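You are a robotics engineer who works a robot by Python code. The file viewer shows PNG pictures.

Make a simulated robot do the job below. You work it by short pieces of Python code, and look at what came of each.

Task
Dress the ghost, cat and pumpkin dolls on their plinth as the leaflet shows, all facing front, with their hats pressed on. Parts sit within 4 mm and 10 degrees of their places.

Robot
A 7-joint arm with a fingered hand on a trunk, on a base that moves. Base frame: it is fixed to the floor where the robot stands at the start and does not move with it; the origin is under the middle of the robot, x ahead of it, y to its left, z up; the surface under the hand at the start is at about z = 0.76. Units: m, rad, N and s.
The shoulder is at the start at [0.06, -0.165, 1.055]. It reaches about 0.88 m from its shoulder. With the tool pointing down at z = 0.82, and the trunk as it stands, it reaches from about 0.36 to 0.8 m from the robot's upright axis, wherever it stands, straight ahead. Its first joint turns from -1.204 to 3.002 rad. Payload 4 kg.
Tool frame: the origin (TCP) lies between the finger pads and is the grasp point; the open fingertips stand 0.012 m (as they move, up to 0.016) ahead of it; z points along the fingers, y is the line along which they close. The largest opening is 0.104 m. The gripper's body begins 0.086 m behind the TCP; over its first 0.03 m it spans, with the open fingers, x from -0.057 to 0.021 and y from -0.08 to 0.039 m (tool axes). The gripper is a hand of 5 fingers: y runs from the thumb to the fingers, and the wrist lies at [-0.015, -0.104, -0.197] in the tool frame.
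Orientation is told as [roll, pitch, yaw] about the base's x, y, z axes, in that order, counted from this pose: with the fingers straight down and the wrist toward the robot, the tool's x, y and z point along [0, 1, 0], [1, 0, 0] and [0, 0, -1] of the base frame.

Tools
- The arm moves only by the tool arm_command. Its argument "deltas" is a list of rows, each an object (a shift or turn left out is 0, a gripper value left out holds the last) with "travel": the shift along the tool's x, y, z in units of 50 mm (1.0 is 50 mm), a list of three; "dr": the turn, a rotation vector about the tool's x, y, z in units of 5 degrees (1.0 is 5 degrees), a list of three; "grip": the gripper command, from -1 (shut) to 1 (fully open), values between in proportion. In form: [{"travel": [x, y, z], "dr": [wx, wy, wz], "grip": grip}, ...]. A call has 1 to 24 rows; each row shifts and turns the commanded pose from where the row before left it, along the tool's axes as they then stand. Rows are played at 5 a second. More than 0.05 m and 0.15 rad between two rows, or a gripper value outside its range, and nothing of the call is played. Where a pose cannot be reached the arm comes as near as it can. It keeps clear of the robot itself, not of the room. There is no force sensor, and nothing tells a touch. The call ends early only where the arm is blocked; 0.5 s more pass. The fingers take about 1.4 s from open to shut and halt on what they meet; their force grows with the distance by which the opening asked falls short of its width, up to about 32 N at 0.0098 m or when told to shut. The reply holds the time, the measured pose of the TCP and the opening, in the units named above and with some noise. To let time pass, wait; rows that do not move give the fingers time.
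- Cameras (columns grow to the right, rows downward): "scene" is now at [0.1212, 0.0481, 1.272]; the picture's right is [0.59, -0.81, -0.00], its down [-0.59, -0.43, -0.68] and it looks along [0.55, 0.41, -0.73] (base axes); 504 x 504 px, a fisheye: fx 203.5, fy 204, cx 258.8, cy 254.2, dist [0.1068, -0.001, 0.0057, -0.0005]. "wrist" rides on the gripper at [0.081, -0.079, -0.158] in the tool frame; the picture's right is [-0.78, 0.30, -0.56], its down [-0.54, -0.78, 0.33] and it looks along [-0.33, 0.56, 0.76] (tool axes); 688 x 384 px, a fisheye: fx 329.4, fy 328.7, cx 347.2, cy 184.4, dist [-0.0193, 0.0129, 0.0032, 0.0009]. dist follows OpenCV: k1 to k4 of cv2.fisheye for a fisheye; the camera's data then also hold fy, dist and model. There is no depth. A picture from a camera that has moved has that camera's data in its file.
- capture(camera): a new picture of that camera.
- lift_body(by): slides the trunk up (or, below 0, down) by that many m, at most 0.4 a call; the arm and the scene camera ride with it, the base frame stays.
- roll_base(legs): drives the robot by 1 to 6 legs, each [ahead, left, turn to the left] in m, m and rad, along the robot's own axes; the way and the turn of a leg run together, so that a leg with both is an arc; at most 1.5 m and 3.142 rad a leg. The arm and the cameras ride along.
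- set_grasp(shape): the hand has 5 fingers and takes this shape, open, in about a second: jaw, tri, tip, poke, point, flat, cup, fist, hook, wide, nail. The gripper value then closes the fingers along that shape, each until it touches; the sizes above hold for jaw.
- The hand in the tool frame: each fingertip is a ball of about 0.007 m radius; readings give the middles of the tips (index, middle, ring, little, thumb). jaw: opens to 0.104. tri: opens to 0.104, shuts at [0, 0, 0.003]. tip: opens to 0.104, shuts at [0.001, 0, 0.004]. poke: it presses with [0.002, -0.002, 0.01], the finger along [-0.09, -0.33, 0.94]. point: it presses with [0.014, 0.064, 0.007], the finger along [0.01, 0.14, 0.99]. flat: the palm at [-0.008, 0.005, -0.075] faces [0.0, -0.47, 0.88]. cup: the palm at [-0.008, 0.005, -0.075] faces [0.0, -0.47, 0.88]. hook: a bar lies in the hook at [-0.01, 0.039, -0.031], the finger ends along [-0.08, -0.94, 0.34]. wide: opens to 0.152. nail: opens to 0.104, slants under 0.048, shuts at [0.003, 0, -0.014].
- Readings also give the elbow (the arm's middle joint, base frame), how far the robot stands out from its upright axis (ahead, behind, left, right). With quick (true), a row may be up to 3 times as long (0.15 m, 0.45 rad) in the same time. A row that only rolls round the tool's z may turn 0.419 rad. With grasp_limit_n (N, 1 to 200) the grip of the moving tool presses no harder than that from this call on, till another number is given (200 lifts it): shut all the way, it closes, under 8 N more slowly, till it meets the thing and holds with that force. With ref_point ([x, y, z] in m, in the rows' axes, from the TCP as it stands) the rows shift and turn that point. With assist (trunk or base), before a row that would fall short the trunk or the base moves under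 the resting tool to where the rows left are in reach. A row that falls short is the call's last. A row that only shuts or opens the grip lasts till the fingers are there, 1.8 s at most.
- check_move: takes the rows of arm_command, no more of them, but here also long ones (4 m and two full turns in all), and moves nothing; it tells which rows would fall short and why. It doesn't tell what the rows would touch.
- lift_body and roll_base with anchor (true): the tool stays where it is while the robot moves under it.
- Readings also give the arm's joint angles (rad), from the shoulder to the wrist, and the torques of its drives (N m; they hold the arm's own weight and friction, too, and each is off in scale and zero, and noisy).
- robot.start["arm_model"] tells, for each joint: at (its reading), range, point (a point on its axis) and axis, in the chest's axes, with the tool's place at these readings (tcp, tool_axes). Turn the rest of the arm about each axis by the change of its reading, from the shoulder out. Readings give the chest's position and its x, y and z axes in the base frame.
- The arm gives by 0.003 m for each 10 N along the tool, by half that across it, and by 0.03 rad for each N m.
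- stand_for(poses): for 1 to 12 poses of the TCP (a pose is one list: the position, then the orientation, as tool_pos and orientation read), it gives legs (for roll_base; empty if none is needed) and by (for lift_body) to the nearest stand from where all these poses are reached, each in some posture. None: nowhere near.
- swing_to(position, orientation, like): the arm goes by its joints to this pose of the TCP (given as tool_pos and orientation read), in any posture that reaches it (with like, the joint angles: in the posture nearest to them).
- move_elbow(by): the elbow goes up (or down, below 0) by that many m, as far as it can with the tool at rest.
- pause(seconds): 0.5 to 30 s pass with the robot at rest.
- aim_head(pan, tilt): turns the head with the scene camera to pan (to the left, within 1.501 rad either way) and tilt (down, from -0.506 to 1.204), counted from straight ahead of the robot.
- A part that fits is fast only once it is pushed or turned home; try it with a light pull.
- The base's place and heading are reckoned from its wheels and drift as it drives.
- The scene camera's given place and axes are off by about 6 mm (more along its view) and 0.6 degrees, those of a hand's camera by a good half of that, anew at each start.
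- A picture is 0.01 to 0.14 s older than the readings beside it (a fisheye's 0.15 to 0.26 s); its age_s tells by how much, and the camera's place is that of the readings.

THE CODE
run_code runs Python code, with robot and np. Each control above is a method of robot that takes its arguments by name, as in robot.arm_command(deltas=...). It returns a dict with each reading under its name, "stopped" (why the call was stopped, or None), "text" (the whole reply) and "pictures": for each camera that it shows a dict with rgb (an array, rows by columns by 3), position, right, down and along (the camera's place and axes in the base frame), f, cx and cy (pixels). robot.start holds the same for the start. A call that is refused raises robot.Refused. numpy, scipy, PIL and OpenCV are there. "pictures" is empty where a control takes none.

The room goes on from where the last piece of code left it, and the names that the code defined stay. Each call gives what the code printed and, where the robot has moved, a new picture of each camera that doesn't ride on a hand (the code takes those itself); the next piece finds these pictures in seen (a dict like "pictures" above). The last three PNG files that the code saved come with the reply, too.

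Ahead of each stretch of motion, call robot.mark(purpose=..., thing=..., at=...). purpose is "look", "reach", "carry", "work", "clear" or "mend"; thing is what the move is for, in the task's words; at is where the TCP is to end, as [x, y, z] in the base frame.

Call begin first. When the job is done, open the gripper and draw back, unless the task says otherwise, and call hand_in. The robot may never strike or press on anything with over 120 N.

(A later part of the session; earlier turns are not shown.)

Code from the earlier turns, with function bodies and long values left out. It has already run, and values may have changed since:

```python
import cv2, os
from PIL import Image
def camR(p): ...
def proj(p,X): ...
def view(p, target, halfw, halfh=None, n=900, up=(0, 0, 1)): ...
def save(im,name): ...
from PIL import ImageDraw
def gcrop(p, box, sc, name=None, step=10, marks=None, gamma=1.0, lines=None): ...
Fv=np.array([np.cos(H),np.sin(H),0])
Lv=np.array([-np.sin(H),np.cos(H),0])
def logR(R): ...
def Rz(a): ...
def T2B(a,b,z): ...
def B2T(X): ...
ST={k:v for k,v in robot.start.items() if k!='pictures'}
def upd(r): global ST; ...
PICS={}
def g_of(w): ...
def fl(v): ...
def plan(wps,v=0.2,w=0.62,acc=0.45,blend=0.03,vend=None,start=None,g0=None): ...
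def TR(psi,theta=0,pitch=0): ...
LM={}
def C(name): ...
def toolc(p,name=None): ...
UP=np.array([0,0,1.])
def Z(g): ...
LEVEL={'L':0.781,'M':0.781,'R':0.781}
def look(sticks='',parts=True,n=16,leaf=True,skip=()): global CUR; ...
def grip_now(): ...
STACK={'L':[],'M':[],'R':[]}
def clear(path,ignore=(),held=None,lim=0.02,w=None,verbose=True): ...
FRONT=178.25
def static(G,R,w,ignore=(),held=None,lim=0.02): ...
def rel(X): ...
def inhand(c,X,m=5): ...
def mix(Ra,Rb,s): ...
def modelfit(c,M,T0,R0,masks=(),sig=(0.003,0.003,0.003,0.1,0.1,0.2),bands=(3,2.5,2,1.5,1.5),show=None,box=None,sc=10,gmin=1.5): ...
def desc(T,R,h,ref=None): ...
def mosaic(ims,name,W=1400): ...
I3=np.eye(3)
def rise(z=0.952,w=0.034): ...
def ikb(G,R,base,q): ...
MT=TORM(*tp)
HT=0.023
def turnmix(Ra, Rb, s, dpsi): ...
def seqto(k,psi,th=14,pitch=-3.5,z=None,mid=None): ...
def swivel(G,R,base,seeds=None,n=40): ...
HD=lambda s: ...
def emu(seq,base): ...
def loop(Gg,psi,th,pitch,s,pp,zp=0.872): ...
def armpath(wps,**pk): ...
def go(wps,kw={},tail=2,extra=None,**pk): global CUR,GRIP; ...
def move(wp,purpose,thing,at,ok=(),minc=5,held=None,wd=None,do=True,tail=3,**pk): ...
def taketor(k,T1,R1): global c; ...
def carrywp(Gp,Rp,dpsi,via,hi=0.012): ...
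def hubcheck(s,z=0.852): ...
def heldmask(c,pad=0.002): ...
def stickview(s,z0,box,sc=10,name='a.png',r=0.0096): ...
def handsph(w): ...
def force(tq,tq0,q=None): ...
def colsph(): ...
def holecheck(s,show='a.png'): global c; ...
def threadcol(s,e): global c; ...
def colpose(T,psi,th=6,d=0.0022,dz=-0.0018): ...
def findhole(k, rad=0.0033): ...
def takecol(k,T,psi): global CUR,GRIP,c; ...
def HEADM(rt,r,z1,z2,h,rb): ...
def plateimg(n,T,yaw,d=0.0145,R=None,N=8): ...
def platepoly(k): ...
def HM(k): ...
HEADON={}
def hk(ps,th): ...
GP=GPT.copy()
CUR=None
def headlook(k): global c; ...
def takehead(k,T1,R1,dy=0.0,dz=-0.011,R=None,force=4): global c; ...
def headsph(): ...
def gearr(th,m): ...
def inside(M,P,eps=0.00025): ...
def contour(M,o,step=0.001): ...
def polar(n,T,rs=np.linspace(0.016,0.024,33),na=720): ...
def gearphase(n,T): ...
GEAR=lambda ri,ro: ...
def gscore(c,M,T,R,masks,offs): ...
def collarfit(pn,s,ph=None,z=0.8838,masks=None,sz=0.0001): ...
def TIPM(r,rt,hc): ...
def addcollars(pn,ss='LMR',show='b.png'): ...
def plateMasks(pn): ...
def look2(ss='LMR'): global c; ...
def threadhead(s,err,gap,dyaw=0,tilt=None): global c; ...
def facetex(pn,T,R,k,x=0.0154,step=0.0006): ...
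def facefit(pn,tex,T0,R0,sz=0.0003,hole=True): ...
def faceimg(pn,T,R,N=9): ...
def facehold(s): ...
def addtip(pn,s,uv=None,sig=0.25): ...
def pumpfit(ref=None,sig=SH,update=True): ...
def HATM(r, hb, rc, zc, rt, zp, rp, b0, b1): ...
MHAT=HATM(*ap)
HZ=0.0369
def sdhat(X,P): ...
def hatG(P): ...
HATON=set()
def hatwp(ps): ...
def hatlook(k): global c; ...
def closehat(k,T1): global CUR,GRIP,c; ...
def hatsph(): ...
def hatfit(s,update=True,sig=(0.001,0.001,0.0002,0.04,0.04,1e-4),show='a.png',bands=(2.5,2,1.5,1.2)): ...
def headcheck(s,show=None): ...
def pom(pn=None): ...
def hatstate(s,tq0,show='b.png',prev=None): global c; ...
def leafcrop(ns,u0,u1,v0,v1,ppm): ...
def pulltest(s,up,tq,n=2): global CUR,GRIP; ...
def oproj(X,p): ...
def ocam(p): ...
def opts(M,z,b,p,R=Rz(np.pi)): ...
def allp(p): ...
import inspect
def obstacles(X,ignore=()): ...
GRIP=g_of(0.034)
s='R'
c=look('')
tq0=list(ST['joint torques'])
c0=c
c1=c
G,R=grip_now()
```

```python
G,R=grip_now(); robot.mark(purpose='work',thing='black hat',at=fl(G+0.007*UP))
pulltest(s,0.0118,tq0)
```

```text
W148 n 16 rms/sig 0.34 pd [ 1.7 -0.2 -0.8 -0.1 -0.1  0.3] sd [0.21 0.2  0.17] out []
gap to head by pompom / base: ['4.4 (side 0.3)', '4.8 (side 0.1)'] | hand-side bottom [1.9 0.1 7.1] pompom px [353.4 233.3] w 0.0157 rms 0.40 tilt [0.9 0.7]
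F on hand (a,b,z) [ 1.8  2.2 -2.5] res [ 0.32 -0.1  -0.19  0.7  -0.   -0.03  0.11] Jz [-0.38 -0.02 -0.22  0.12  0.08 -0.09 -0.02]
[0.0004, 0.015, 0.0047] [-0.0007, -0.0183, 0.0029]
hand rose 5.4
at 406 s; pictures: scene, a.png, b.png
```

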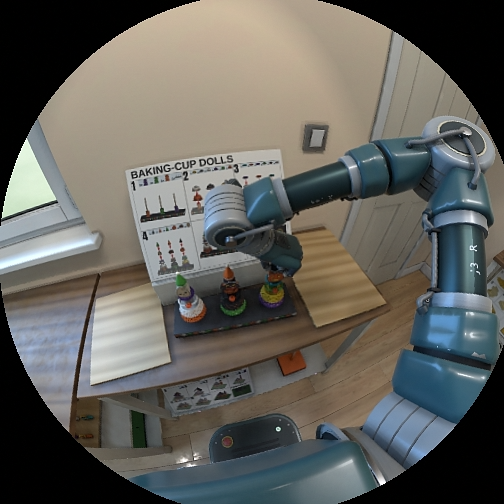

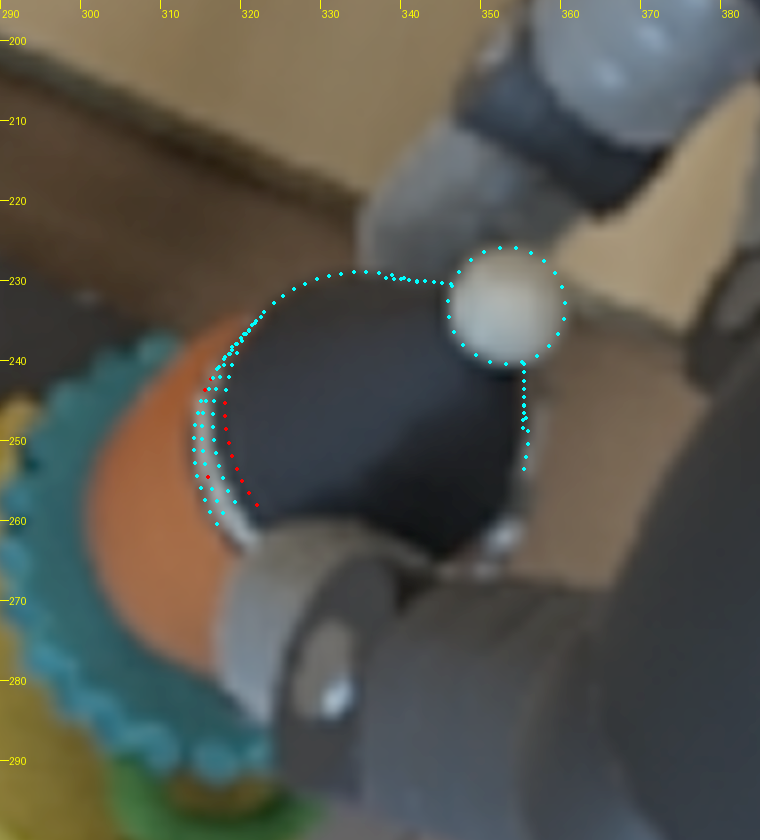

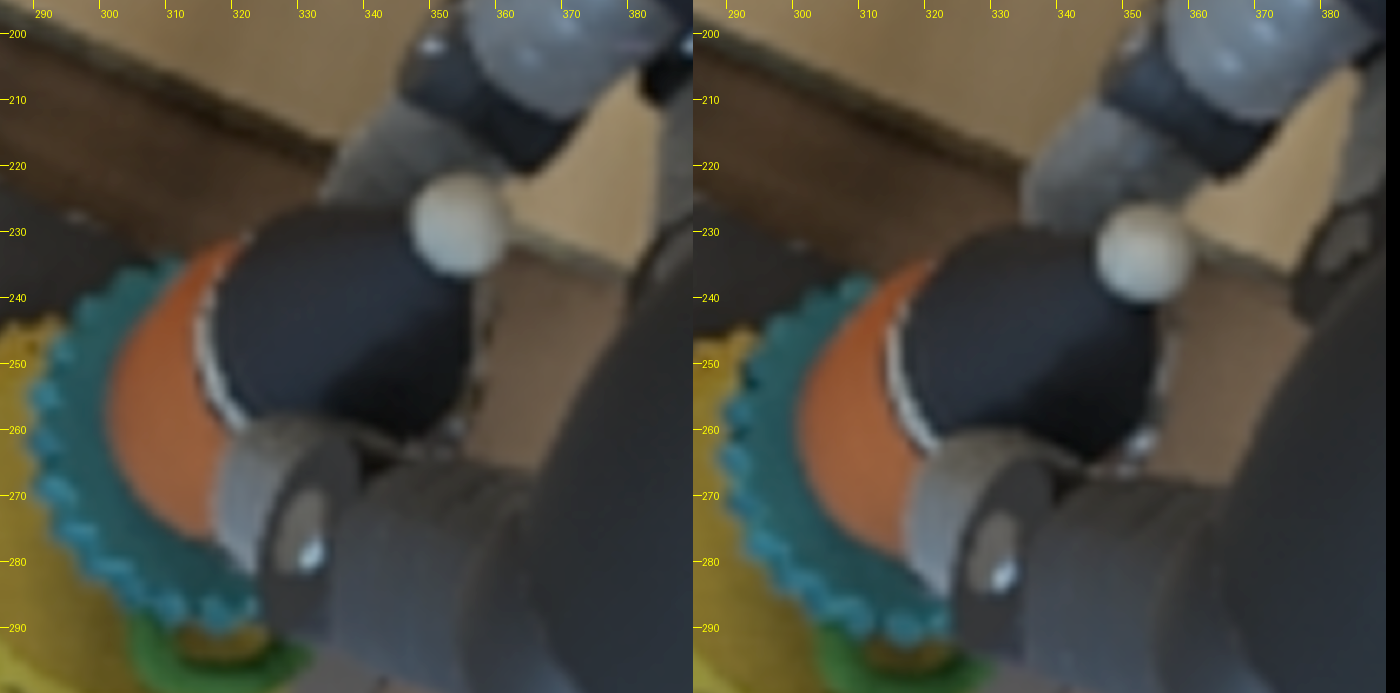

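```python
HELD=None; HATON.add('R')
print(ST['joint angles'],ST.get('elbow'),[k for k in ST])
```

```text
[2.234, 0.548, -2.07, 2.142, -1.454, 1.799, -0.065] [0.4117, 0.0913, 1.2294] ['stopped', 'text', 'clock', 'tool_pos', 'orientation', 'width', 'shape', 'fingertips', 'joint angles', 'joint torques', 'elbow', 'trunk travel left (down, up)', 'robot x, y, heading', 'stands out', 'chest position', 'chest axes', 'head pan, tilt', 'arm_model', "joints allow a turn about the tool's z of"]
at 406 s; pictures: none, as the robot has not moved
```

```python
G0,R0=grip_now(); t0,Rt0=toolc(PICS[CUR],CUR); c0_=C(CUR)
Rc_t=Rt0.T@camR(c0_); pc_t=Rt0.T@(c0_['position']-t0)
def fakecam(G,R,w=0.06):
    t=G-R@GP; Rc=R@Rc_t; d=dict(c0_); d['position']=t+R@pc_t; d['right'],d['down'],d['along']=Rc[:,0],Rc[:,1],Rc[:,2]; d['st']=dict(c0_['st'],width=w); return d
print(np.allclose(camR(c0_)[:,0],c0_['right']))
pts=np.array([np.r_[LM['tip'+s_][:2],z]-0.02*Fv for s_ in 'LMR' for z in (0.955,0.9,0.86,0.8)])
q0=np.array(ST['joint angles']); res=[]
for a in (0.36,0.40,0.44):
  for b in (0.02,0.08,0.14,0.2):
    for z in (0.96,1.0):
      for psi in (-60,-45,-30,-15,0):
        for th in (14,0,-14):
          for pit in (0,-20,20):
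            G=T2B(a,b,z); R=TR(psi,th,pit); fc=fakecam(G,R)
            uv=proj(fc,pts)
            if not(np.all((uv[:,0]>15)&(uv[:,0]<673)&(uv[:,1]>10)&(uv[:,1]<374))): continue
            n=sum(inhand(fc,X,4) for X in pts)
            if n: continue
            cp=B2T(fc['position']); dd=[np.linalg.norm(fc['position']-np.r_[LM['tip'+s_][:2],0.9]) for s_ in 'LMR']
            ang=np.degrees(np.linalg.norm(logR(R0.T@R)))
            res.append((round(ang),a,b,z,psi,th,pit,cp.round(2),np.round(dd,2)))
res.sort(key=lambda x:x[0]); print(len(res))
for x in res[:40]: print(x)
```

```text
True
132
(41, 0.36, 0.2, 1.0, -60, 14, 20, array([0.38, 0.23, 1.19]), array([0.39, 0.35, 0.35]))
(41, 0.4, 0.2, 1.0, -60, 14, 20, array([0.42, 0.23, 1.19]), array([0.37, 0.33, 0.33]))
(41, 0.44, 0.2, 0.96, -60, 14, 20, array([0.46, 0.23, 1.15]), array([0.32, 0.28, 0.28]))
(41, 0.44, 0.2, 1.0, -60, 14, 20, array([0.46, 0.23, 1.19]), array([0.36, 0.32, 0.32]))
(47, 0.36, 0.2, 0.96, -45, 14, 0, array([0.33, 0.28, 1.14]), array([0.36, 0.34, 0.35]))
(47, 0.36, 0.2, 1.0, -45, 14, 0, array([0.33, 0.28, 1.18]), array([0.39, 0.37, 0.38]))
(47, 0.4, 0.2, 1.0, -45, 14, 0, array([0.37, 0.28, 1.18]), array([0.36, 0.34, 0.35]))
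(47, 0.44, 0.2, 1.0, -45, 14, 0, array([0.41, 0.28, 1.18]), array([0.34, 0.32, 0.33]))
(55, 0.36, 0.14, 1.0, -45, 14, 20, array([0.37, 0.18, 1.19]), array([0.42, 0.37, 0.35]))
(55, 0.36, 0.2, 1.0, -45, 14, 20, array([0.37, 0.24, 1.19]), array([0.39, 0.36, 0.36]))
(55, 0.4, 0.2, 0.96, -45, 14, 20, array([0.41, 0.24, 1.15]), array([0.34, 0.3 , 0.3 ]))
(55, 0.4, 0.2, 1.0, -45, 14, 20, array([0.41, 0.24, 1.19]), array([0.37, 0.34, 0.34]))
(55, 0.4, 0.2, 1.0, -45, 0, 20, array([0.44, 0.27, 1.18]), array([0.33, 0.31, 0.32]))
(55, 0.44, 0.2, 0.96, -45, 14, 20, array([0.45, 0.24, 1.15]), array([0.33, 0.29, 0.29]))
(55, 0.44, 0.2, 1.0, -45, 14, 20, array([0.45, 0.24, 1.19]), array([0.36, 0.32, 0.32]))
(55, 0.44, 0.2, 1.0, -45, 0, 20, array([0.48, 0.27, 1.18]), array([0.32, 0.29, 0.31]))
(60, 0.36, 0.2, 0.96, -30, 14, -20, array([0.27, 0.31, 1.1 ]), array([0.38, 0.36, 0.38]))
(60, 0.36, 0.2, 1.0, -30, 14, -20, array([0.27, 0.31, 1.14]), array([0.4 , 0.38, 0.4 ]))
(60, 0.4, 0.2, 0.96, -30, 14, -20, array([0.31, 0.31, 1.1 ]), array([0.34, 0.33, 0.35]))
(60, 0.4, 0.2, 1.0, -30, 14, -20, array([0.31, 0.31, 1.14]), array([0.37, 0.35, 0.37]))
(60, 0.44, 0.2, 0.96, -30, 14, -20, array([0.35, 0.31, 1.1 ]), array([0.31, 0.3 , 0.32]))
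(60, 0.44, 0.2, 1.0, -30, 14, -20, array([0.35, 0.31, 1.14]), array([0.34, 0.33, 0.35]))
(62, 0.36, 0.14, 0.96, -30, 14, 0, array([0.31, 0.21, 1.14]), array([0.4 , 0.36, 0.35]))
(62, 0.36, 0.14, 1.0, -30, 14, 0, array([0.31, 0.21, 1.18]), array([0.43, 0.39, 0.38]))
(62, 0.36, 0.2, 0.96, -30, 14, 0, array([0.31, 0.27, 1.14]), array([0.38, 0.35, 0.36]))
(62, 0.36, 0.2, 1.0, -30, 14, 0, array([0.31, 0.27, 1.18]), array([0.4 , 0.38, 0.39]))
(62, 0.4, 0.14, 1.0, -30, 14, 0, array([0.35, 0.21, 1.18]), array([0.4 , 0.36, 0.35]))
(62, 0.4, 0.2, 0.96, -30, 14, 0, array([0.35, 0.27, 1.14]), array([0.35, 0.32, 0.33]))
(62, 0.4, 0.2, 1.0, -30, 14, 0, array([0.35, 0.27, 1.18]), array([0.38, 0.35, 0.36]))
(62, 0.44, 0.2, 0.96, -30, 14, 0, array([0.39, 0.27, 1.14]), array([0.33, 0.3 , 0.31]))
(62, 0.44, 0.2, 1.0, -30, 14, 0, array([0.39, 0.27, 1.18]), array([0.36, 0.33, 0.34]))
(64, 0.36, 0.2, 1.0, -30, 0, -20, array([0.29, 0.34, 1.13]), array([0.37, 0.36, 0.39]))
(64, 0.4, 0.2, 0.96, -30, 0, -20, array([0.33, 0.34, 1.09]), array([0.31, 0.31, 0.34]))
(64, 0.4, 0.2, 1.0, -30, 0, 0, array([0.37, 0.31, 1.16]), array([0.34, 0.33, 0.35]))
(64, 0.4, 0.2, 1.0, -30, 0, -20, array([0.33, 0.34, 1.13]), array([0.34, 0.33, 0.36]))
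(64, 0.44, 0.2, 0.96, -30, 0, 0, array([0.41, 0.31, 1.12]), array([0.29, 0.27, 0.3 ]))
(64, 0.44, 0.2, 0.96, -30, 0, -20, array([0.37, 0.34, 1.09]), array([0.28, 0.28, 0.31]))
(64, 0.44, 0.2, 1.0, -30, 0, 0, array([0.41, 0.31, 1.16]), array([0.32, 0.31, 0.33]))
(64, 0.44, 0.2, 1.0, -30, 0, -20, array([0.37, 0.34, 1.13]), array([0.31, 0.31, 0.34]))
(68, 0.4, 0.2, 1.0, -30, 0, 20, array([0.42, 0.28, 1.18]), array([0.34, 0.32, 0.33]))
at 406 s; pictures: none, as the robot has not moved
```

```python
G,R0=grip_now(); Re=TR(-38,14); Ge=T2B(0.42,0.19,0.99)
print([inhand(fakecam(Ge,Re,0.104),X,4) for X in pts], proj(fakecam(Ge,Re),pts).round())
wp=[rise(0.99),(T2B(0.50,0.185,0.995),turnmix(R0,Re,0.35,54),g_of(0.07)),(Ge,Re,1.0)]
GR=GRIP; GRIP=g_of(0.034)
move(wp,'clear','dolls',Ge,ok=['dollhatR','stickR'],v=0.2,do=False); GRIP=GR
print(static(Ge,Re,0.104,lim=0.2))
```

```text
[False, False, False, False, False, False, False, False, False, False, False, False] [[ 36. 135.]
 [ 59. 169.]
 [ 73. 188.]
 [ 90. 211.]
 [158. 120.]
 [165. 156.]
 [169. 177.]
 [175. 201.]
 [289. 112.]
 [277. 147.]
 [270. 167.]
 [262. 191.]]
clearance mm,row,sphere: {'dollhatR': (4, 0.0, 10), 'dollplateR': (8, 0.0, 10), 'dollR7': (11, 0.0, 10), 'stickR': (13, 0.0, 10)}
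arm {} q end [ 2.91  0.99 -2.49  2.45 -0.64  1.86  0.62] 0.135
11 rows; would fall short: row 7, 8, 9, 10 (row 7: joint 4 at its end (1 is at the shoulder); short by 0.018 m and 0.122 rad; the last pose is in reach with the trunk moved by -0.1 m; with assist the robot looks for a place from which the rows are in reach)
{'dollhatR': (99, 0.0, 0), 'dollplateR': (102, 0.0, 0), 'dollR7': (112, 0.0, 0), 'stickR': (113, 0.0, 0), 'dollR6': (129, 0.0, 0), 'dollR5': (137, 0.0, 0), 'dollR4': (140, 0.0, 0), 'dollplateM': (155, 0.0, 0), 'dollR2': (160, 0.0, 0), 'dollR3': (161, 0.0, 0), 'dollhatM': (165, 0.0, 0), 'dollM7': (169, 0.0, 0), 'dollR1': (170, 0.0, 0), 'stickM': (174, 0.0, 0), 'dollM6': (178, 0.0, 0), 'dollM5': (182, 0.0, 0), 'dollR0': (184, 0.0, 0), 'dollM4': (190, 0.0, 0)}
at 406 s; pictures: scene
```

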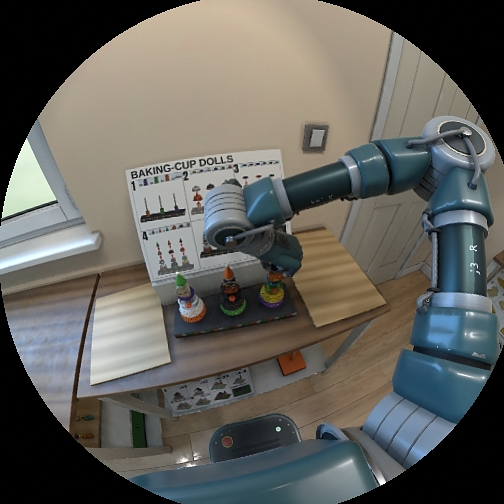

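```python
res=[]
for a in (0.42,0.45,0.48):
  for b in (0.1,0.16,0.22,0.28):
    for z in (0.99,1.03):
      for psi in (-75,-60,-45,-30):
        for th in (14,0,-14):
          for pit in (0,15,30):
            G_=T2B(a,b,z); R=TR(psi,th,pit); fc=fakecam(G_,R,0.104)
            uv=proj(fc,pts)
            if not(np.all((uv[:,0]>15)&(uv[:,0]<673)&(uv[:,1]>10)&(uv[:,1]<374))): continue
            if any(inhand(fc,X,3) for X in pts): continue
            q=q0.copy()
            for f in (0.25,0.5,0.75,1):
                q,e=ikb(np.r_[G[:2],0.99]*(1-f)+f*G_,mix(R0,R,f),None,q)
            if e>0.002 or q[3]>2.38: continue
            cp=B2T(fc['position']); dd=[np.linalg.norm(fc['position']-np.r_[LM['tip'+s_][:2],0.9]) for s_ in 'LMR']
            ang=np.degrees(np.linalg.norm(logR(R0.T@R)))
            res.append((round(ang),a,b,z,psi,th,pit,cp.round(2),np.round(dd,2),q.round(1)))
res.sort(key=lambda x:x[7][0]); print(len(res))
for x in res[:30]: print(x)
```

```text
24
(73, 0.45, 0.28, 1.03, -30, -14, 30, array([0.52, 0.38, 1.19]), array([0.29, 0.3 , 0.35]), array([ 2.6,  0.8, -2.3,  2.3, -0.4,  1.9,  0.6]))
(45, 0.45, 0.28, 1.03, -60, -14, 15, array([0.54, 0.37, 1.18]), array([0.29, 0.3 , 0.34]), array([ 2.8,  0.7, -2.5,  2.3, -0.3,  1.9,  1.1]))
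(56, 0.48, 0.28, 0.99, -45, -14, 15, array([0.54, 0.39, 1.14]), array([0.24, 0.26, 0.32]), array([ 2.7,  0.7, -2.4,  2.4, -0.6,  1.9,  0.8]))
(56, 0.48, 0.28, 1.03, -45, -14, 15, array([0.54, 0.39, 1.18]), array([0.28, 0.3 , 0.35]), array([ 2.8,  0.7, -2.5,  2.3, -0.5,  1.9,  0.8]))
(62, 0.45, 0.28, 1.03, -45, -14, 30, array([0.55, 0.36, 1.19]), array([0.29, 0.29, 0.34]), array([ 2.6,  0.8, -2.3,  2.3, -0.4,  1.9,  0.8]))
(73, 0.48, 0.22, 0.99, -30, -14, 30, array([0.55, 0.32, 1.15]), array([0.26, 0.25, 0.28]), array([ 2.6,  1. , -2.4,  2.4, -0.6,  1.9,  0.4]))
(73, 0.48, 0.22, 1.03, -30, -14, 30, array([0.55, 0.32, 1.19]), array([0.3 , 0.29, 0.32]), array([ 2.7,  0.9, -2.4,  2.3, -0.5,  1.9,  0.4]))
(36, 0.45, 0.28, 0.99, -75, -14, 15, array([0.56, 0.35, 1.14]), array([0.25, 0.25, 0.29]), array([ 2.7,  0.7, -2.5,  2.4, -0.4,  1.9,  1.4]))
(51, 0.45, 0.28, 1.03, -60, -14, 30, array([0.56, 0.33, 1.19]), array([0.29, 0.29, 0.32]), array([ 2.6,  0.8, -2.3,  2.3, -0.3,  1.9,  1.1]))
(44, 0.45, 0.28, 1.03, -75, -14, 30, array([0.57, 0.3 , 1.19]), array([0.3 , 0.29, 0.31]), array([ 2.6,  0.9, -2.3,  2.3, -0.3,  1.9,  1.4]))
(45, 0.48, 0.28, 0.99, -60, -14, 15, array([0.57, 0.37, 1.14]), array([0.24, 0.26, 0.31]), array([ 2.7,  0.7, -2.5,  2.3, -0.5,  1.9,  1.1]))
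(62, 0.48, 0.22, 0.99, -45, -14, 30, array([0.58, 0.3 , 1.15]), array([0.27, 0.25, 0.27]), array([ 2.6,  1. , -2.4,  2.4, -0.5,  1.9,  0.7]))
(62, 0.48, 0.22, 1.03, -45, -14, 30, array([0.58, 0.3 , 1.19]), array([0.3 , 0.29, 0.31]), array([ 2.7,  1. , -2.5,  2.3, -0.4,  1.9,  0.6]))
(62, 0.48, 0.28, 0.99, -45, -14, 30, array([0.58, 0.36, 1.15]), array([0.25, 0.25, 0.3 ]), array([ 2.5,  0.8, -2.3,  2.3, -0.5,  1.9,  0.8]))
(62, 0.48, 0.28, 1.03, -45, -14, 30, array([0.58, 0.36, 1.19]), array([0.29, 0.29, 0.34]), array([ 2.7,  0.8, -2.4,  2.2, -0.4,  1.9,  0.7]))
(51, 0.48, 0.22, 0.99, -60, -14, 30, array([0.59, 0.27, 1.15]), array([0.28, 0.25, 0.26]), array([ 2.6,  1. , -2.4,  2.4, -0.5,  1.9,  0.9]))
(51, 0.48, 0.22, 1.03, -60, -14, 30, array([0.59, 0.27, 1.19]), array([0.31, 0.29, 0.3 ]), array([ 2.7,  1. , -2.5,  2.3, -0.4,  1.9,  0.8]))
(36, 0.48, 0.28, 0.99, -75, -14, 15, array([0.59, 0.35, 1.14]), array([0.25, 0.25, 0.29]), array([ 2.7,  0.7, -2.5,  2.3, -0.4,  1.9,  1.3]))
(51, 0.48, 0.28, 0.99, -60, -14, 30, array([0.59, 0.33, 1.15]), array([0.26, 0.25, 0.29]), array([ 2.5,  0.8, -2.3,  2.3, -0.5,  1.9,  1.1]))
(51, 0.48, 0.28, 1.03, -60, -14, 30, array([0.59, 0.33, 1.19]), array([0.29, 0.29, 0.32]), array([ 2.6,  0.8, -2.4,  2.2, -0.4,  1.9,  1. ]))
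(44, 0.48, 0.22, 0.99, -75, -14, 30, array([0.6 , 0.24, 1.15]), array([0.29, 0.25, 0.25]), array([ 2.5,  1. , -2.4,  2.4, -0.4,  1.9,  1.2]))
(44, 0.48, 0.22, 1.03, -75, -14, 30, array([0.6 , 0.24, 1.19]), array([0.33, 0.29, 0.29]), array([ 2.7,  1. , -2.5,  2.3, -0.3,  1.9,  1.1]))
(44, 0.48, 0.28, 0.99, -75, -14, 30, array([0.6 , 0.3 , 1.15]), array([0.27, 0.25, 0.27]), array([ 2.4,  0.9, -2.3,  2.3, -0.4,  1.9,  1.3]))
(44, 0.48, 0.28, 1.03, -75, -14, 30, array([0.6 , 0.3 , 1.19]), array([0.3 , 0.29, 0.31]), array([ 2.6,  0.8, -2.3,  2.2, -0.3,  1.9,  1.3]))
at 406 s; pictures: none, as the robot has not moved
```

```python
res=[]
for a in (0.38,0.42,0.46):
  for b in (0.26,0.32,0.38):
    for z in (0.99,1.03,1.07):
      for psi in (-75,-60,-45,-30,-15,0):
        for th in (14,0,-14):
          for pit in (-15,0,15):
            G_=T2B(a,b,z); R=TR(psi,th,pit); fc=fakecam(G_,R,0.104)
            uv=proj(fc,pts)
            if not(np.all((uv[:,0]>15)&(uv[:,0]<673)&(uv[:,1]>10)&(uv[:,1]<374))): continue
            if any(inhand(fc,X,3) for X in pts): continue
            q=q0.copy()
            for f in (0.25,0.5,0.75,1):
                q,e=ikb(np.r_[G[:2],0.99]*(1-f)+f*G_,mix(R0,R,f),None,q)
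            if e>0.002 or q[3]>2.42: continue
            cp=B2T(fc['position']); dd=[np.linalg.norm(fc['position']-np.r_[LM['tip'+s_][:2],0.9]) for s_ in 'LMR']
            ang=np.degrees(np.linalg.norm(logR(R0.T@R)))
            res.append((round(ang),a,b,z,psi,th,pit,cp.round(2),np.round(dd,2),q.round(1),round(np.degrees(np.arctan2(0.57-cp[0],cp[2]-0.9)))))
res.sort(key=lambda x:-x[-1]); print(len(res))
for x in res[:25]: print(x)
print(ST['stands out'],ST['trunk travel left (down, up)'])
```

```text
91
(68, 0.38, 0.38, 1.03, -30, -14, 0, array([0.37, 0.52, 1.17]), array([0.36, 0.41, 0.48]), array([ 2.9,  0.3, -2.3,  2.4, -0.4,  1.9,  1. ]), 37)
(55, 0.38, 0.38, 0.99, -45, -14, 0, array([0.41, 0.52, 1.13]), array([0.31, 0.36, 0.44]), array([ 2.8,  0.2, -2.4,  2.4, -0.4,  1.9,  1.3]), 36)
(43, 0.38, 0.38, 0.99, -60, -14, 0, array([0.44, 0.51, 1.13]), array([0.28, 0.34, 0.42]), array([ 2.8,  0.2, -2.4,  2.3, -0.3,  1.9,  1.5]), 29)
(35, 0.38, 0.38, 1.03, -60, 0, 0, array([0.41, 0.49, 1.19]), array([0.35, 0.39, 0.45]), array([ 2.9,  0.3, -2.3,  2.4, -0.3,  1.9,  1.6]), 29)
(69, 0.38, 0.38, 1.03, -30, -14, 15, array([0.41, 0.5 , 1.18]), array([0.34, 0.39, 0.46]), array([ 2.7,  0.4, -2.2,  2.3, -0.4,  1.9,  1. ]), 29)
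(55, 0.42, 0.38, 0.99, -45, -14, 0, array([0.45, 0.52, 1.13]), array([0.29, 0.35, 0.43]), array([ 2.8,  0.2, -2.4,  2.3, -0.5,  1.9,  1.1]), 28)
(67, 0.38, 0.38, 1.07, -30, 0, 15, array([0.39, 0.47, 1.25]), array([0.4 , 0.43, 0.48]), array([ 2.7,  0.5, -2. ,  2.4, -0.4,  1.9,  1.1]), 27)
(49, 0.42, 0.38, 1.03, -45, 0, 0, array([0.42, 0.49, 1.19]), array([0.34, 0.39, 0.45]), array([ 2.8,  0.3, -2.3,  2.4, -0.5,  1.9,  1.3]), 27)
(69, 0.38, 0.32, 1.07, -30, -14, 15, array([0.41, 0.44, 1.22]), array([0.36, 0.39, 0.44]), array([ 2.9,  0.6, -2.2,  2.4, -0.3,  1.9,  0.8]), 26)
(69, 0.38, 0.38, 1.07, -30, -14, 15, array([0.41, 0.5 , 1.22]), array([0.38, 0.42, 0.48]), array([ 2.9,  0.4, -2.2,  2.3, -0.3,  1.9,  0.9]), 26)
(17, 0.42, 0.38, 0.99, -75, 14, 0, array([0.44, 0.47, 1.17]), array([0.31, 0.35, 0.41]), array([ 2.8,  0.2, -2.4,  2.4, -0.5,  1.9,  2. ]), 26)
(69, 0.42, 0.38, 0.99, -30, -14, 15, array([0.45, 0.5 , 1.14]), array([0.29, 0.34, 0.42]), array([ 2.6,  0.4, -2.3,  2.3, -0.6,  1.9,  0.9]), 26)
(35, 0.42, 0.38, 0.99, -60, 0, 0, array([0.45, 0.49, 1.15]), array([0.29, 0.34, 0.42]), array([ 2.8,  0.3, -2.4,  2.4, -0.5,  1.9,  1.6]), 25)
(56, 0.38, 0.38, 1.03, -45, -14, 15, array([0.44, 0.49, 1.18]), array([0.32, 0.37, 0.44]), array([ 2.7,  0.4, -2.2,  2.3, -0.3,  1.9,  1.2]), 24)
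(53, 0.38, 0.38, 1.07, -45, 0, 15, array([0.41, 0.46, 1.25]), array([0.39, 0.42, 0.47]), array([ 2.8,  0.4, -2.1,  2.4, -0.4,  1.9,  1.3]), 24)
(69, 0.42, 0.32, 1.03, -30, -14, 15, array([0.45, 0.44, 1.18]), array([0.31, 0.34, 0.4 ]), array([ 2.8,  0.6, -2.3,  2.4, -0.5,  1.9,  0.8]), 23)
(17, 0.42, 0.38, 1.03, -75, 14, 0, array([0.44, 0.47, 1.21]), array([0.34, 0.38, 0.44]), array([ 2.9,  0.3, -2.4,  2.4, -0.4,  1.9,  1.9]), 23)
(69, 0.42, 0.38, 1.03, -30, -14, 15, array([0.45, 0.5 , 1.18]), array([0.32, 0.37, 0.44]), array([ 2.7,  0.4, -2.3,  2.3, -0.5,  1.9,  0.8]), 23)
(39, 0.38, 0.38, 1.07, -60, 0, 15, array([0.43, 0.45, 1.25]), array([0.38, 0.41, 0.46]), array([ 2.8,  0.4, -2.1,  2.3, -0.3,  1.9,  1.5]), 22)
(56, 0.38, 0.38, 1.07, -45, -14, 15, array([0.44, 0.49, 1.22]), array([0.36, 0.4 , 0.46]), array([ 2.9,  0.4, -2.3,  2.2, -0.2,  1.9,  1.1]), 22)
(35, 0.42, 0.38, 1.03, -60, 0, 0, array([0.45, 0.49, 1.19]), array([0.33, 0.37, 0.44]), array([ 2.9,  0.3, -2.4,  2.3, -0.4,  1.9,  1.4]), 22)
(43, 0.42, 0.32, 0.99, -60, -14, 0, array([0.48, 0.45, 1.13]), array([0.25, 0.29, 0.36]), array([ 2.8,  0.4, -2.5,  2.4, -0.4,  1.9,  1.3]), 21)
(43, 0.42, 0.38, 0.99, -60, -14, 0, array([0.48, 0.51, 1.13]), array([0.27, 0.33, 0.41]), array([ 2.8,  0.2, -2.5,  2.2, -0.3,  1.9,  1.3]), 21)
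(53, 0.42, 0.38, 1.03, -45, 0, 15, array([0.45, 0.46, 1.21]), array([0.34, 0.37, 0.43]), array([ 2.6,  0.5, -2.1,  2.4, -0.5,  1.9,  1.2]), 21)
(32, 0.46, 0.38, 1.03, -60, 14, 0, array([0.45, 0.47, 1.21]), array([0.34, 0.37, 0.44]), array([ 2.8,  0.4, -2.3,  2.4, -0.6,  1.9,  1.6]), 21)
[0.455, 0.24, 0.24, 0.404] [-0.549, 0.361]
at 406 s; pictures: none, as the robot has not moved
```

```python
G,R0=grip_now(); Re=TR(-60,-14,7); Ge=T2B(0.44,0.30,1.01)
print([inhand(fakecam(Ge,Re,0.104),X,4) for X in pts], proj(fakecam(Ge,Re),pts).round().tolist(),B2T(fakecam(Ge,Re)['position']))
wp=[rise(0.995),(T2B(0.51,0.235,1.005),turnmix(R0,Re,0.5,32),g_of(0.07)),(Ge,Re,1.0)]
GR=GRIP; GRIP=g_of(0.034)
move(wp,'clear','dolls',Ge,ok=['dollhatR','stickR'],v=0.2,do=False); GRIP=GR
st=toolc(PICS[CUR],CUR); path=plan([(np.array(g)-R_@GP,R_,gr) for g,R_,gr in wp],start=st,blend=0.025,vend=0.25,v=0.2,w=0.72,acc=0.6,g0=g_of(0.034)); clear(path[2:],lim=0.08)
print(static(Ge,Re,0.104,lim=0.13))
```

```text
[False, False, False, False, False, False, False, False, False, False, False, False] [[85.0, 149.0], [86.0, 164.0], [87.0, 171.0], [89.0, 179.0], [236.0, 95.0], [209.0, 116.0], [195.0, 128.0], [179.0, 141.0], [339.0, 70.0], [303.0, 88.0], [282.0, 99.0], [256.0, 113.0]] [0.5145 0.4113 1.1561]
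clearance mm,row,sphere: {'dollhatR': (4, 0.0, 10), 'dollplateR': (8, 0.0, 10), 'dollR7': (11, 0.0, 10), 'stickR': (13, 0.0, 10)}
arm {} q end [ 2.82  0.55 -2.5   2.37 -0.37  1.95  1.17] 0.0
10 rows; every row is in reach
clearance mm,row,sphere: {'dollhatR': (35, 0.0, 0), 'dollhatM': (64, 1.0, 10), 'stickR': (65, 0.0, 0), 'dollplateR': (68, 0.0, 0), 'dollR7': (77, 0.0, 0)}
{'dollhatM': (109, 0.0, 1), 'dollhatR': (118, 0.0, 0), 'dollplateM': (118, 0.0, 0), 'dollplateR': (119, 0.0, 0), 'stickM': (126, 0.0, 0), 'dollM7': (126, 0.0, 0)}
at 406 s; pictures: scene
```

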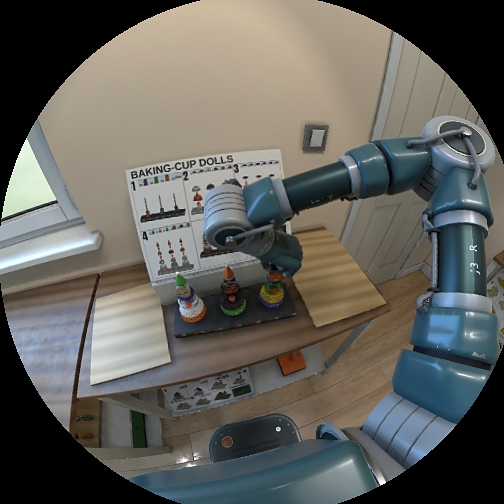

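```python
robot.mark(purpose='clear',thing='black hat',at=fl(Ge))
r=upd(robot.arm_command(deltas=[Z(g_of(0.034))],grasp_limit_n=4)); GRIP=g_of(0.034); print(ST['width'])
move(wp,'clear','black hat',Ge,ok=['dollhatR','stickR'],v=0.2)
c=look(''); save(c['rgb'],'c.png')
ims=[(255*(view(c,np.r_[LM['tip'+s_][:2],0.89],0.06,n=460,up=Fv)/255.)**0.75).astype(np.uint8) for s_ in 'LMR']
save(np.hstack(ims),'a.png')
```

```text
0.033
clearance mm,row,sphere: {'dollhatR': (4, 0.0, 10), 'dollplateR': (8, 0.0, 10), 'dollR7': (11, 0.0, 10), 'stickR': (13, 0.0, 10)}
arm {} q end [ 2.82  0.55 -2.5   2.37 -0.37  1.95  1.17] 0.0
10 rows; every row is in reach
rows [13] G at [0.4389 0.3012 1.0096] err mm [-1.1  1.2 -0.4] w 0.098 q [ 2.49  0.27 -1.88  2.05 -0.87  1.79 -0.67] elbow [0.39 0.09 1.31]
W149 n 2 rms/sig 0.04 pd [ 0.2 -0.1  0.1 -0.  -0.1 -0. ] sd [0.5  0.36 0.7 ] out []
at 410 s; pictures: scene, c.png, a.png
```

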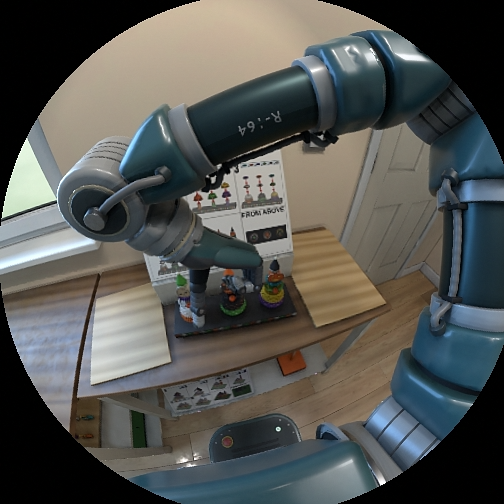

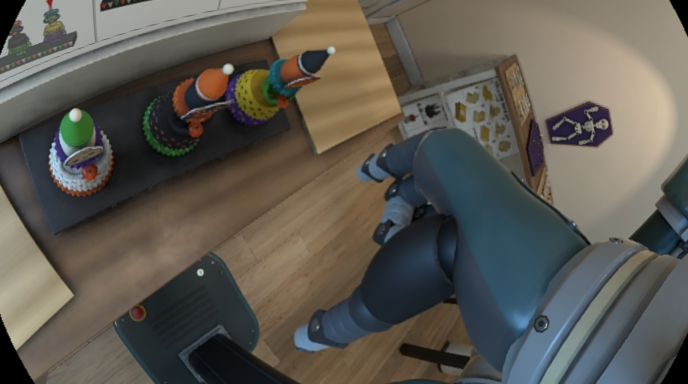

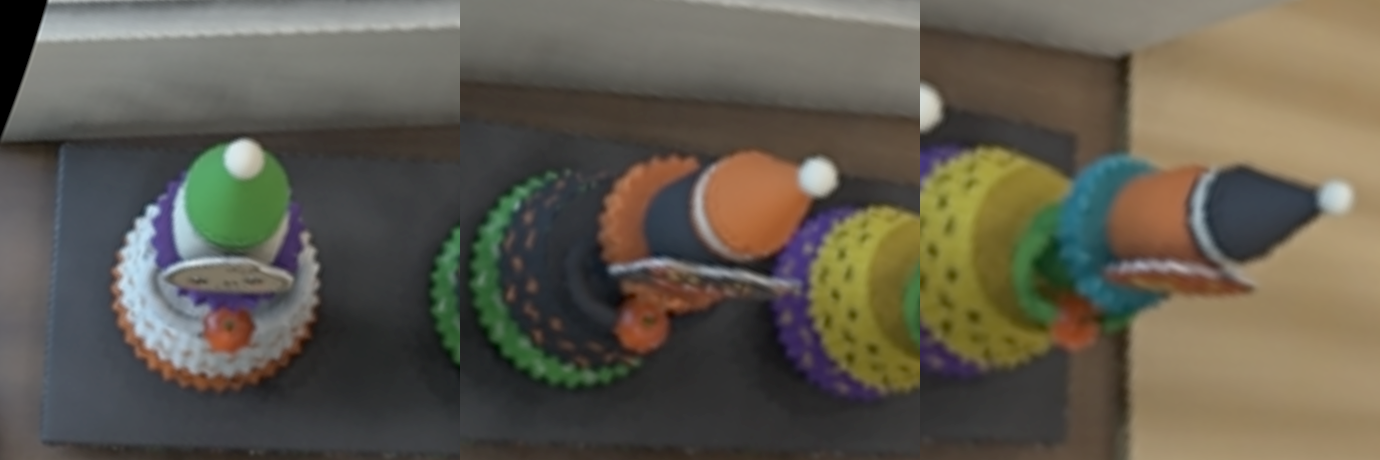

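```python
pn=CUR; c=C(pn)
# pompoms as extra landmarks for the camera pose
for s_ in 'LMR':
    X=np.r_[LM['tip'+s_][:2],0.9128+0.0043+HZ]
    Tc,Rc=modelfit(c,MHAT,X,I3,(),sig=(0.003,0.003,0.0002,0.03,0.03,1e-4),bands=(4,3,2,1.5,1.2)); print('hat',s_,end=' '); desc(Tc,Rc,HZ,X)
tiles=[]
for s_ in 'LMR':
    T0=np.r_[LM['tip'+s_][:2],0.9128]; X=T0+(0.0043+HZ)*UP
    Th,_=modelfit(c,MHAT,X,I3,(),sig=(0.003,0.003,0.0002,1e-4,1e-4,1e-4),bands=(4,3,2,1.5,1.2))
    P,_=contour(MHAT,c['position']-Th); ms=[cv2.convexHull(proj(c,Th+1.03*P).astype(np.float32))[:,0]]
    for f0 in (170,178,186):
        Tc,Rc=modelfit(c,HM(HEADON[s_]),T0+np.r_[(Th-X)[:2],0],Rz(np.radians(f0+13.3)),ms,sig=(0.001,0.001,0.0003,0.01,0.01,0.3),bands=(3,2.5,2,1.5,1.2),show='',sc=7,box=tuple(np.r_[proj(c,T0-0.01*UP)-33,proj(c,T0-0.01*UP)+33].round()))
        print('head',s_,f0,end=' '); desc(Tc,Rc,0.03,T0)
        if f0==178: tiles.append(modelfit.im)
mosaic(tiles,'a.png')
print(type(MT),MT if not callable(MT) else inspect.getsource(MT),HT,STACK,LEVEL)
```

```text
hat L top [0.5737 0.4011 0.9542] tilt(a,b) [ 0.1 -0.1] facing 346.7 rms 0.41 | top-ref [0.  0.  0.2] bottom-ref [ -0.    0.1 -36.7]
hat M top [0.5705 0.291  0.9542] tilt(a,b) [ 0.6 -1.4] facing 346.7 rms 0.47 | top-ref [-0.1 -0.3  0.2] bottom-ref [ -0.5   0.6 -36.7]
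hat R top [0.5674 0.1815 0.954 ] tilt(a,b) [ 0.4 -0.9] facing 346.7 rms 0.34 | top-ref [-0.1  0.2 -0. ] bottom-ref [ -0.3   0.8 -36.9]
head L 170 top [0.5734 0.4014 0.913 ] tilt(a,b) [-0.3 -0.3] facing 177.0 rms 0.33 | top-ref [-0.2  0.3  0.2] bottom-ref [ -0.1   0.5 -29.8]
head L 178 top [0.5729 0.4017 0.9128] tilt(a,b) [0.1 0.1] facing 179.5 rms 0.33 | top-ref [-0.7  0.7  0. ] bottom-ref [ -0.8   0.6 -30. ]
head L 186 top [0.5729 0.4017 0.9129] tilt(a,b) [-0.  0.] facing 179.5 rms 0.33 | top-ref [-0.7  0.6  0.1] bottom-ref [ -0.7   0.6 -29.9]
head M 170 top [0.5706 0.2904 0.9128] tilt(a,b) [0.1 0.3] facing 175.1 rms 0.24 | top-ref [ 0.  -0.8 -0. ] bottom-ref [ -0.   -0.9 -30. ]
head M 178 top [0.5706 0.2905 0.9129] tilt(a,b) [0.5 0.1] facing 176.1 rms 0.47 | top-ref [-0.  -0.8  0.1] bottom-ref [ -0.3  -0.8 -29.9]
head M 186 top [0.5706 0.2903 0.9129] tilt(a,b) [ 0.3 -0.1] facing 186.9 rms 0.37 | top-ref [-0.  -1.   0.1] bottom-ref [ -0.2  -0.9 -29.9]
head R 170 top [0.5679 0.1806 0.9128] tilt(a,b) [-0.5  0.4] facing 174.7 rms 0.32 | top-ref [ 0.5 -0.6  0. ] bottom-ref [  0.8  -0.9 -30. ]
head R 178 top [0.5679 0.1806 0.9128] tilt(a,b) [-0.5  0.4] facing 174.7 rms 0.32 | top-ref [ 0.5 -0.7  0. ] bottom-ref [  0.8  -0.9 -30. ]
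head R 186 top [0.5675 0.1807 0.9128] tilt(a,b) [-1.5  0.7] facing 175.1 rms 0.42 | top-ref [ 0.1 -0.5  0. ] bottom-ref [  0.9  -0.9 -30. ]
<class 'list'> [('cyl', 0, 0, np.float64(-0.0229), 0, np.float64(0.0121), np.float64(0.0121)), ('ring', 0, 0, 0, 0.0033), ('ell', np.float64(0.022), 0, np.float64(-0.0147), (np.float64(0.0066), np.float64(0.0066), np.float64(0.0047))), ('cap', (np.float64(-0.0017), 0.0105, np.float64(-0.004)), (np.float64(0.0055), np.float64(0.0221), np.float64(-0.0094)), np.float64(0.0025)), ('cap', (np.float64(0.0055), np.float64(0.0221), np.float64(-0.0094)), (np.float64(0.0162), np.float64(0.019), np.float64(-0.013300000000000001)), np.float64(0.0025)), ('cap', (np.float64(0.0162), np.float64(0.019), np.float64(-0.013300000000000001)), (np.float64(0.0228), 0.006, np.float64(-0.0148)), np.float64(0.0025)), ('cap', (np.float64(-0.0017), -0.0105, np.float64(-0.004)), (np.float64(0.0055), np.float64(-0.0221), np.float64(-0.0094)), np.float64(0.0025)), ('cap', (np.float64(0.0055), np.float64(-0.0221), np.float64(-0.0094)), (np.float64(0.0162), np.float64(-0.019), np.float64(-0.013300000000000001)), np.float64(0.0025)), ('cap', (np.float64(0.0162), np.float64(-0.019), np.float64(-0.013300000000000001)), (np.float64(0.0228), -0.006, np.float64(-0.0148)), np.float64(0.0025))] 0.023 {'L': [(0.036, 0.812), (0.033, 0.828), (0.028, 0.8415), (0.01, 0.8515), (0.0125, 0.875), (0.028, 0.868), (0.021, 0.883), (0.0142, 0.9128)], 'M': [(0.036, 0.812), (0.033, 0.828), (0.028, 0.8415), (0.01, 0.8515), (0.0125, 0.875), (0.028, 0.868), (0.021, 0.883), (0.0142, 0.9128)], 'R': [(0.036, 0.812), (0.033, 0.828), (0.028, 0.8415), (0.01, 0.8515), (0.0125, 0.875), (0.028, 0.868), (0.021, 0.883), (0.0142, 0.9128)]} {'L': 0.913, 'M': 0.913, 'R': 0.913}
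at 410 s; pictures: a.png
```

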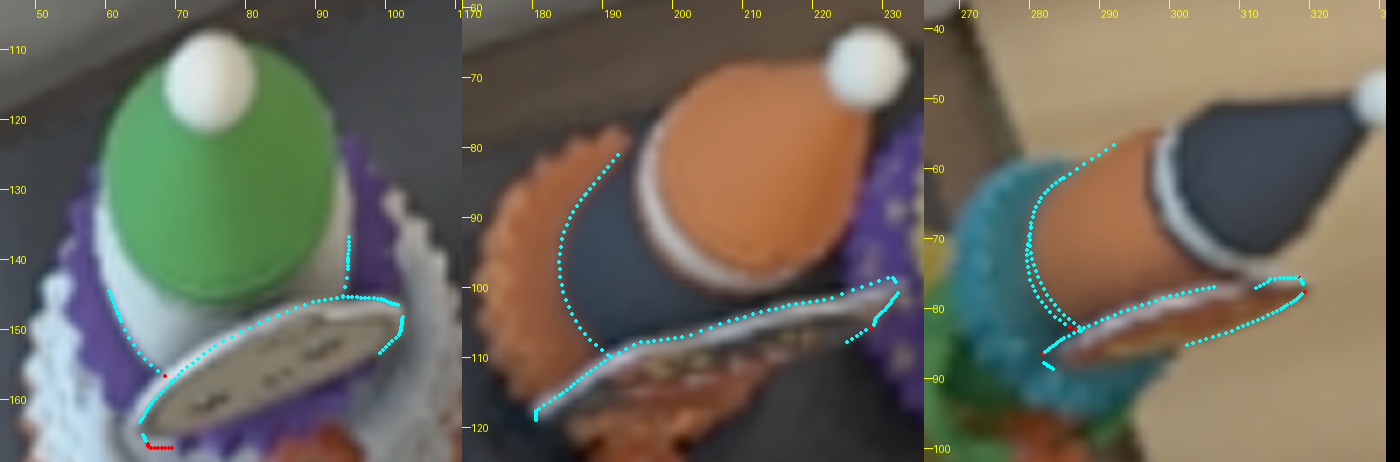

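```python
tiles=[]
for s_ in 'LMR':
    T0=np.r_[LM['tip'+s_][:2],0.8745]
    im=gcrop(c,tuple(np.r_[proj(c,T0)-36,proj(c,T0)+36].round()),6.4,gamma=0.7); I=Image.fromarray(im); dr=ImageDraw.Draw(I); o=(proj(c,T0)-36).round()
    for f,col in ((FRONT-10,(255,0,0)),(FRONT,(0,255,255)),(FRONT+10,(255,0,0))):
        X=T0+Rz(np.radians(f+13.3))@np.array([0.022,0,-0.0147]); x,y=(proj(c,X)-o+0.5)*6.4; dr.ellipse([x-2.5,y-2.5,x+2.5,y+2.5],fill=col)
    # centre of the little pumpkin
    Mp=[MT[2]]
    Tc,Rc=modelfit(c,Mp,T0,Rz(np.radians(180+13.3)),(),sig=(0.0004,0.0004,0.0003,0.005,0.005,0.3),bands=(3,2.5,2,1.5)); print('torso',s_,end=' '); desc(Tc,Rc,HT,T0)
    tiles.append(np.array(I))
mosaic(tiles,'a.png')
w=PICS['W133']['rgb']; sc_=robot.capture(camera='scene')['pictures']['scene']['rgb']
A=cv2.resize(w[130:300,70:230],None,fx=4,fy=4,interpolation=cv2.INTER_CUBIC); B=cv2.resize(c['rgb'][30:200,30:350],None,fx=4,fy=4,interpolation=cv2.INTER_CUBIC)
save(np.hstack([A,B]),'b.png')
```

```text
torso L top [0.5734 0.401  0.8745] tilt(a,b) [0. 0.] facing 183.0 rms 0.59 | top-ref [-0.3 -0.   0. ] bottom-ref [ -0.3  -0.  -23. ]
torso M top [0.5701 0.2912 0.8745] tilt(a,b) [0.1 0. ] facing 178.7 rms 0.54 | top-ref [-0.4  0.   0. ] bottom-ref [ -0.5   0.  -23. ]
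torso R top [0.5669 0.1812 0.8745] tilt(a,b) [0.1 0. ] facing 180.6 rms 0.55 | top-ref [-0.5 -0.   0. ] bottom-ref [ -0.5  -0.  -23. ]
at 410 s; pictures: a.png, b.png
```

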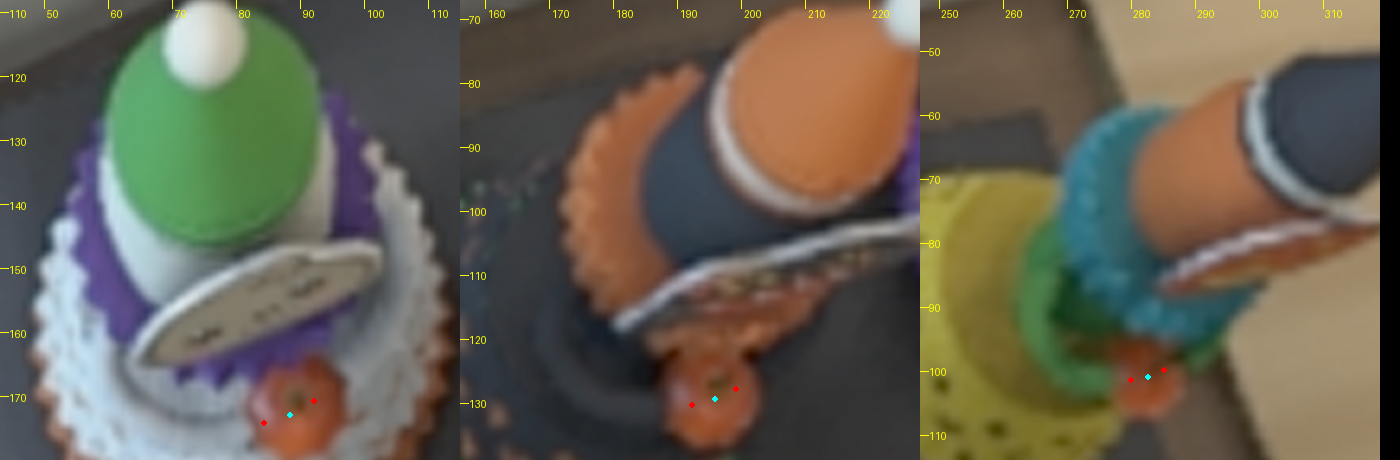

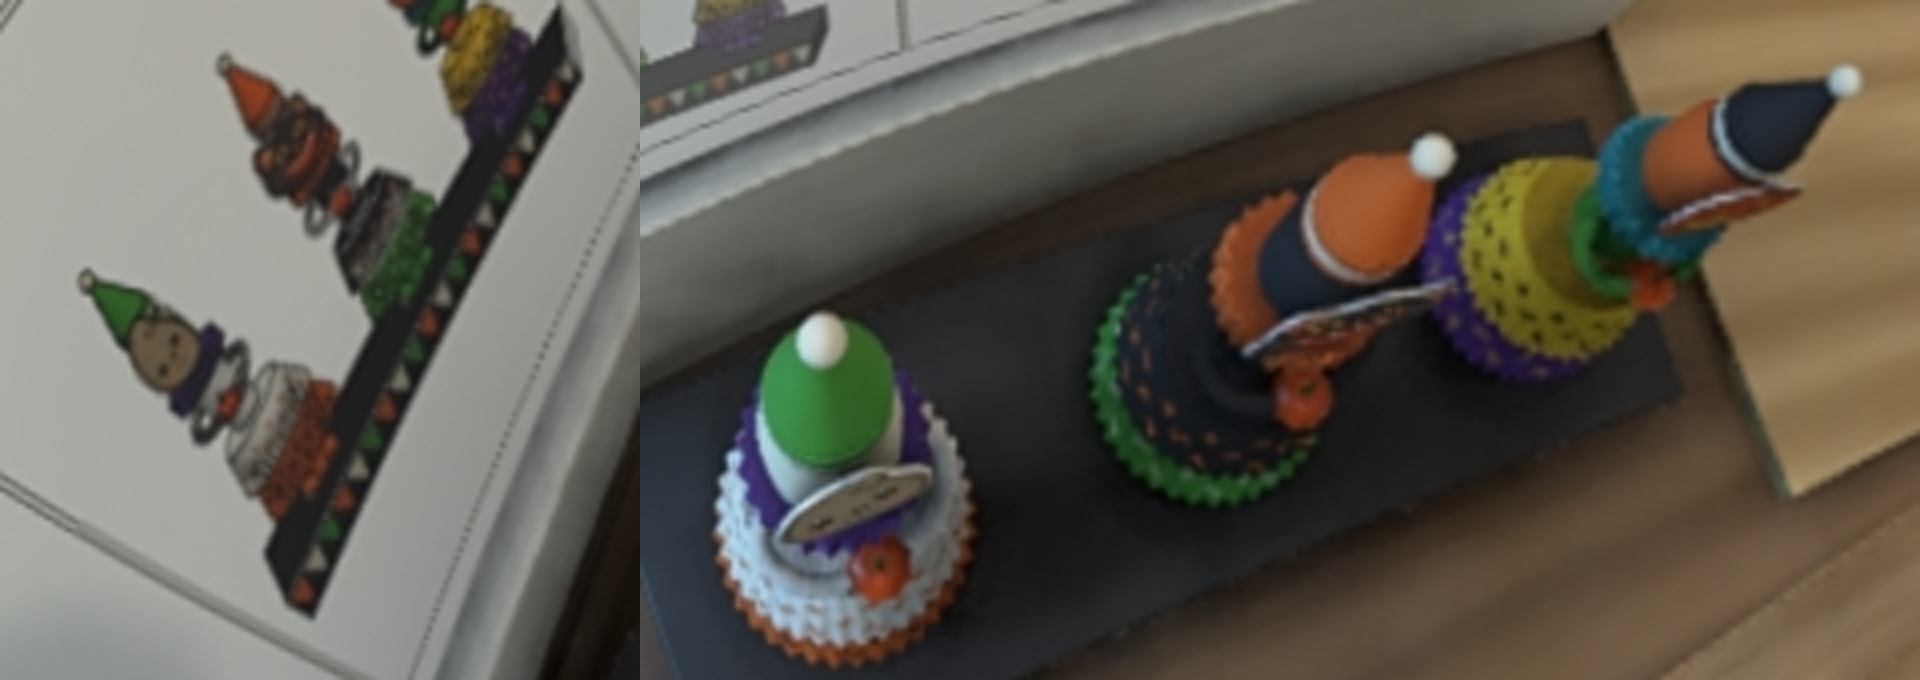

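Request:
hand_in()

```text
Handed in.
```

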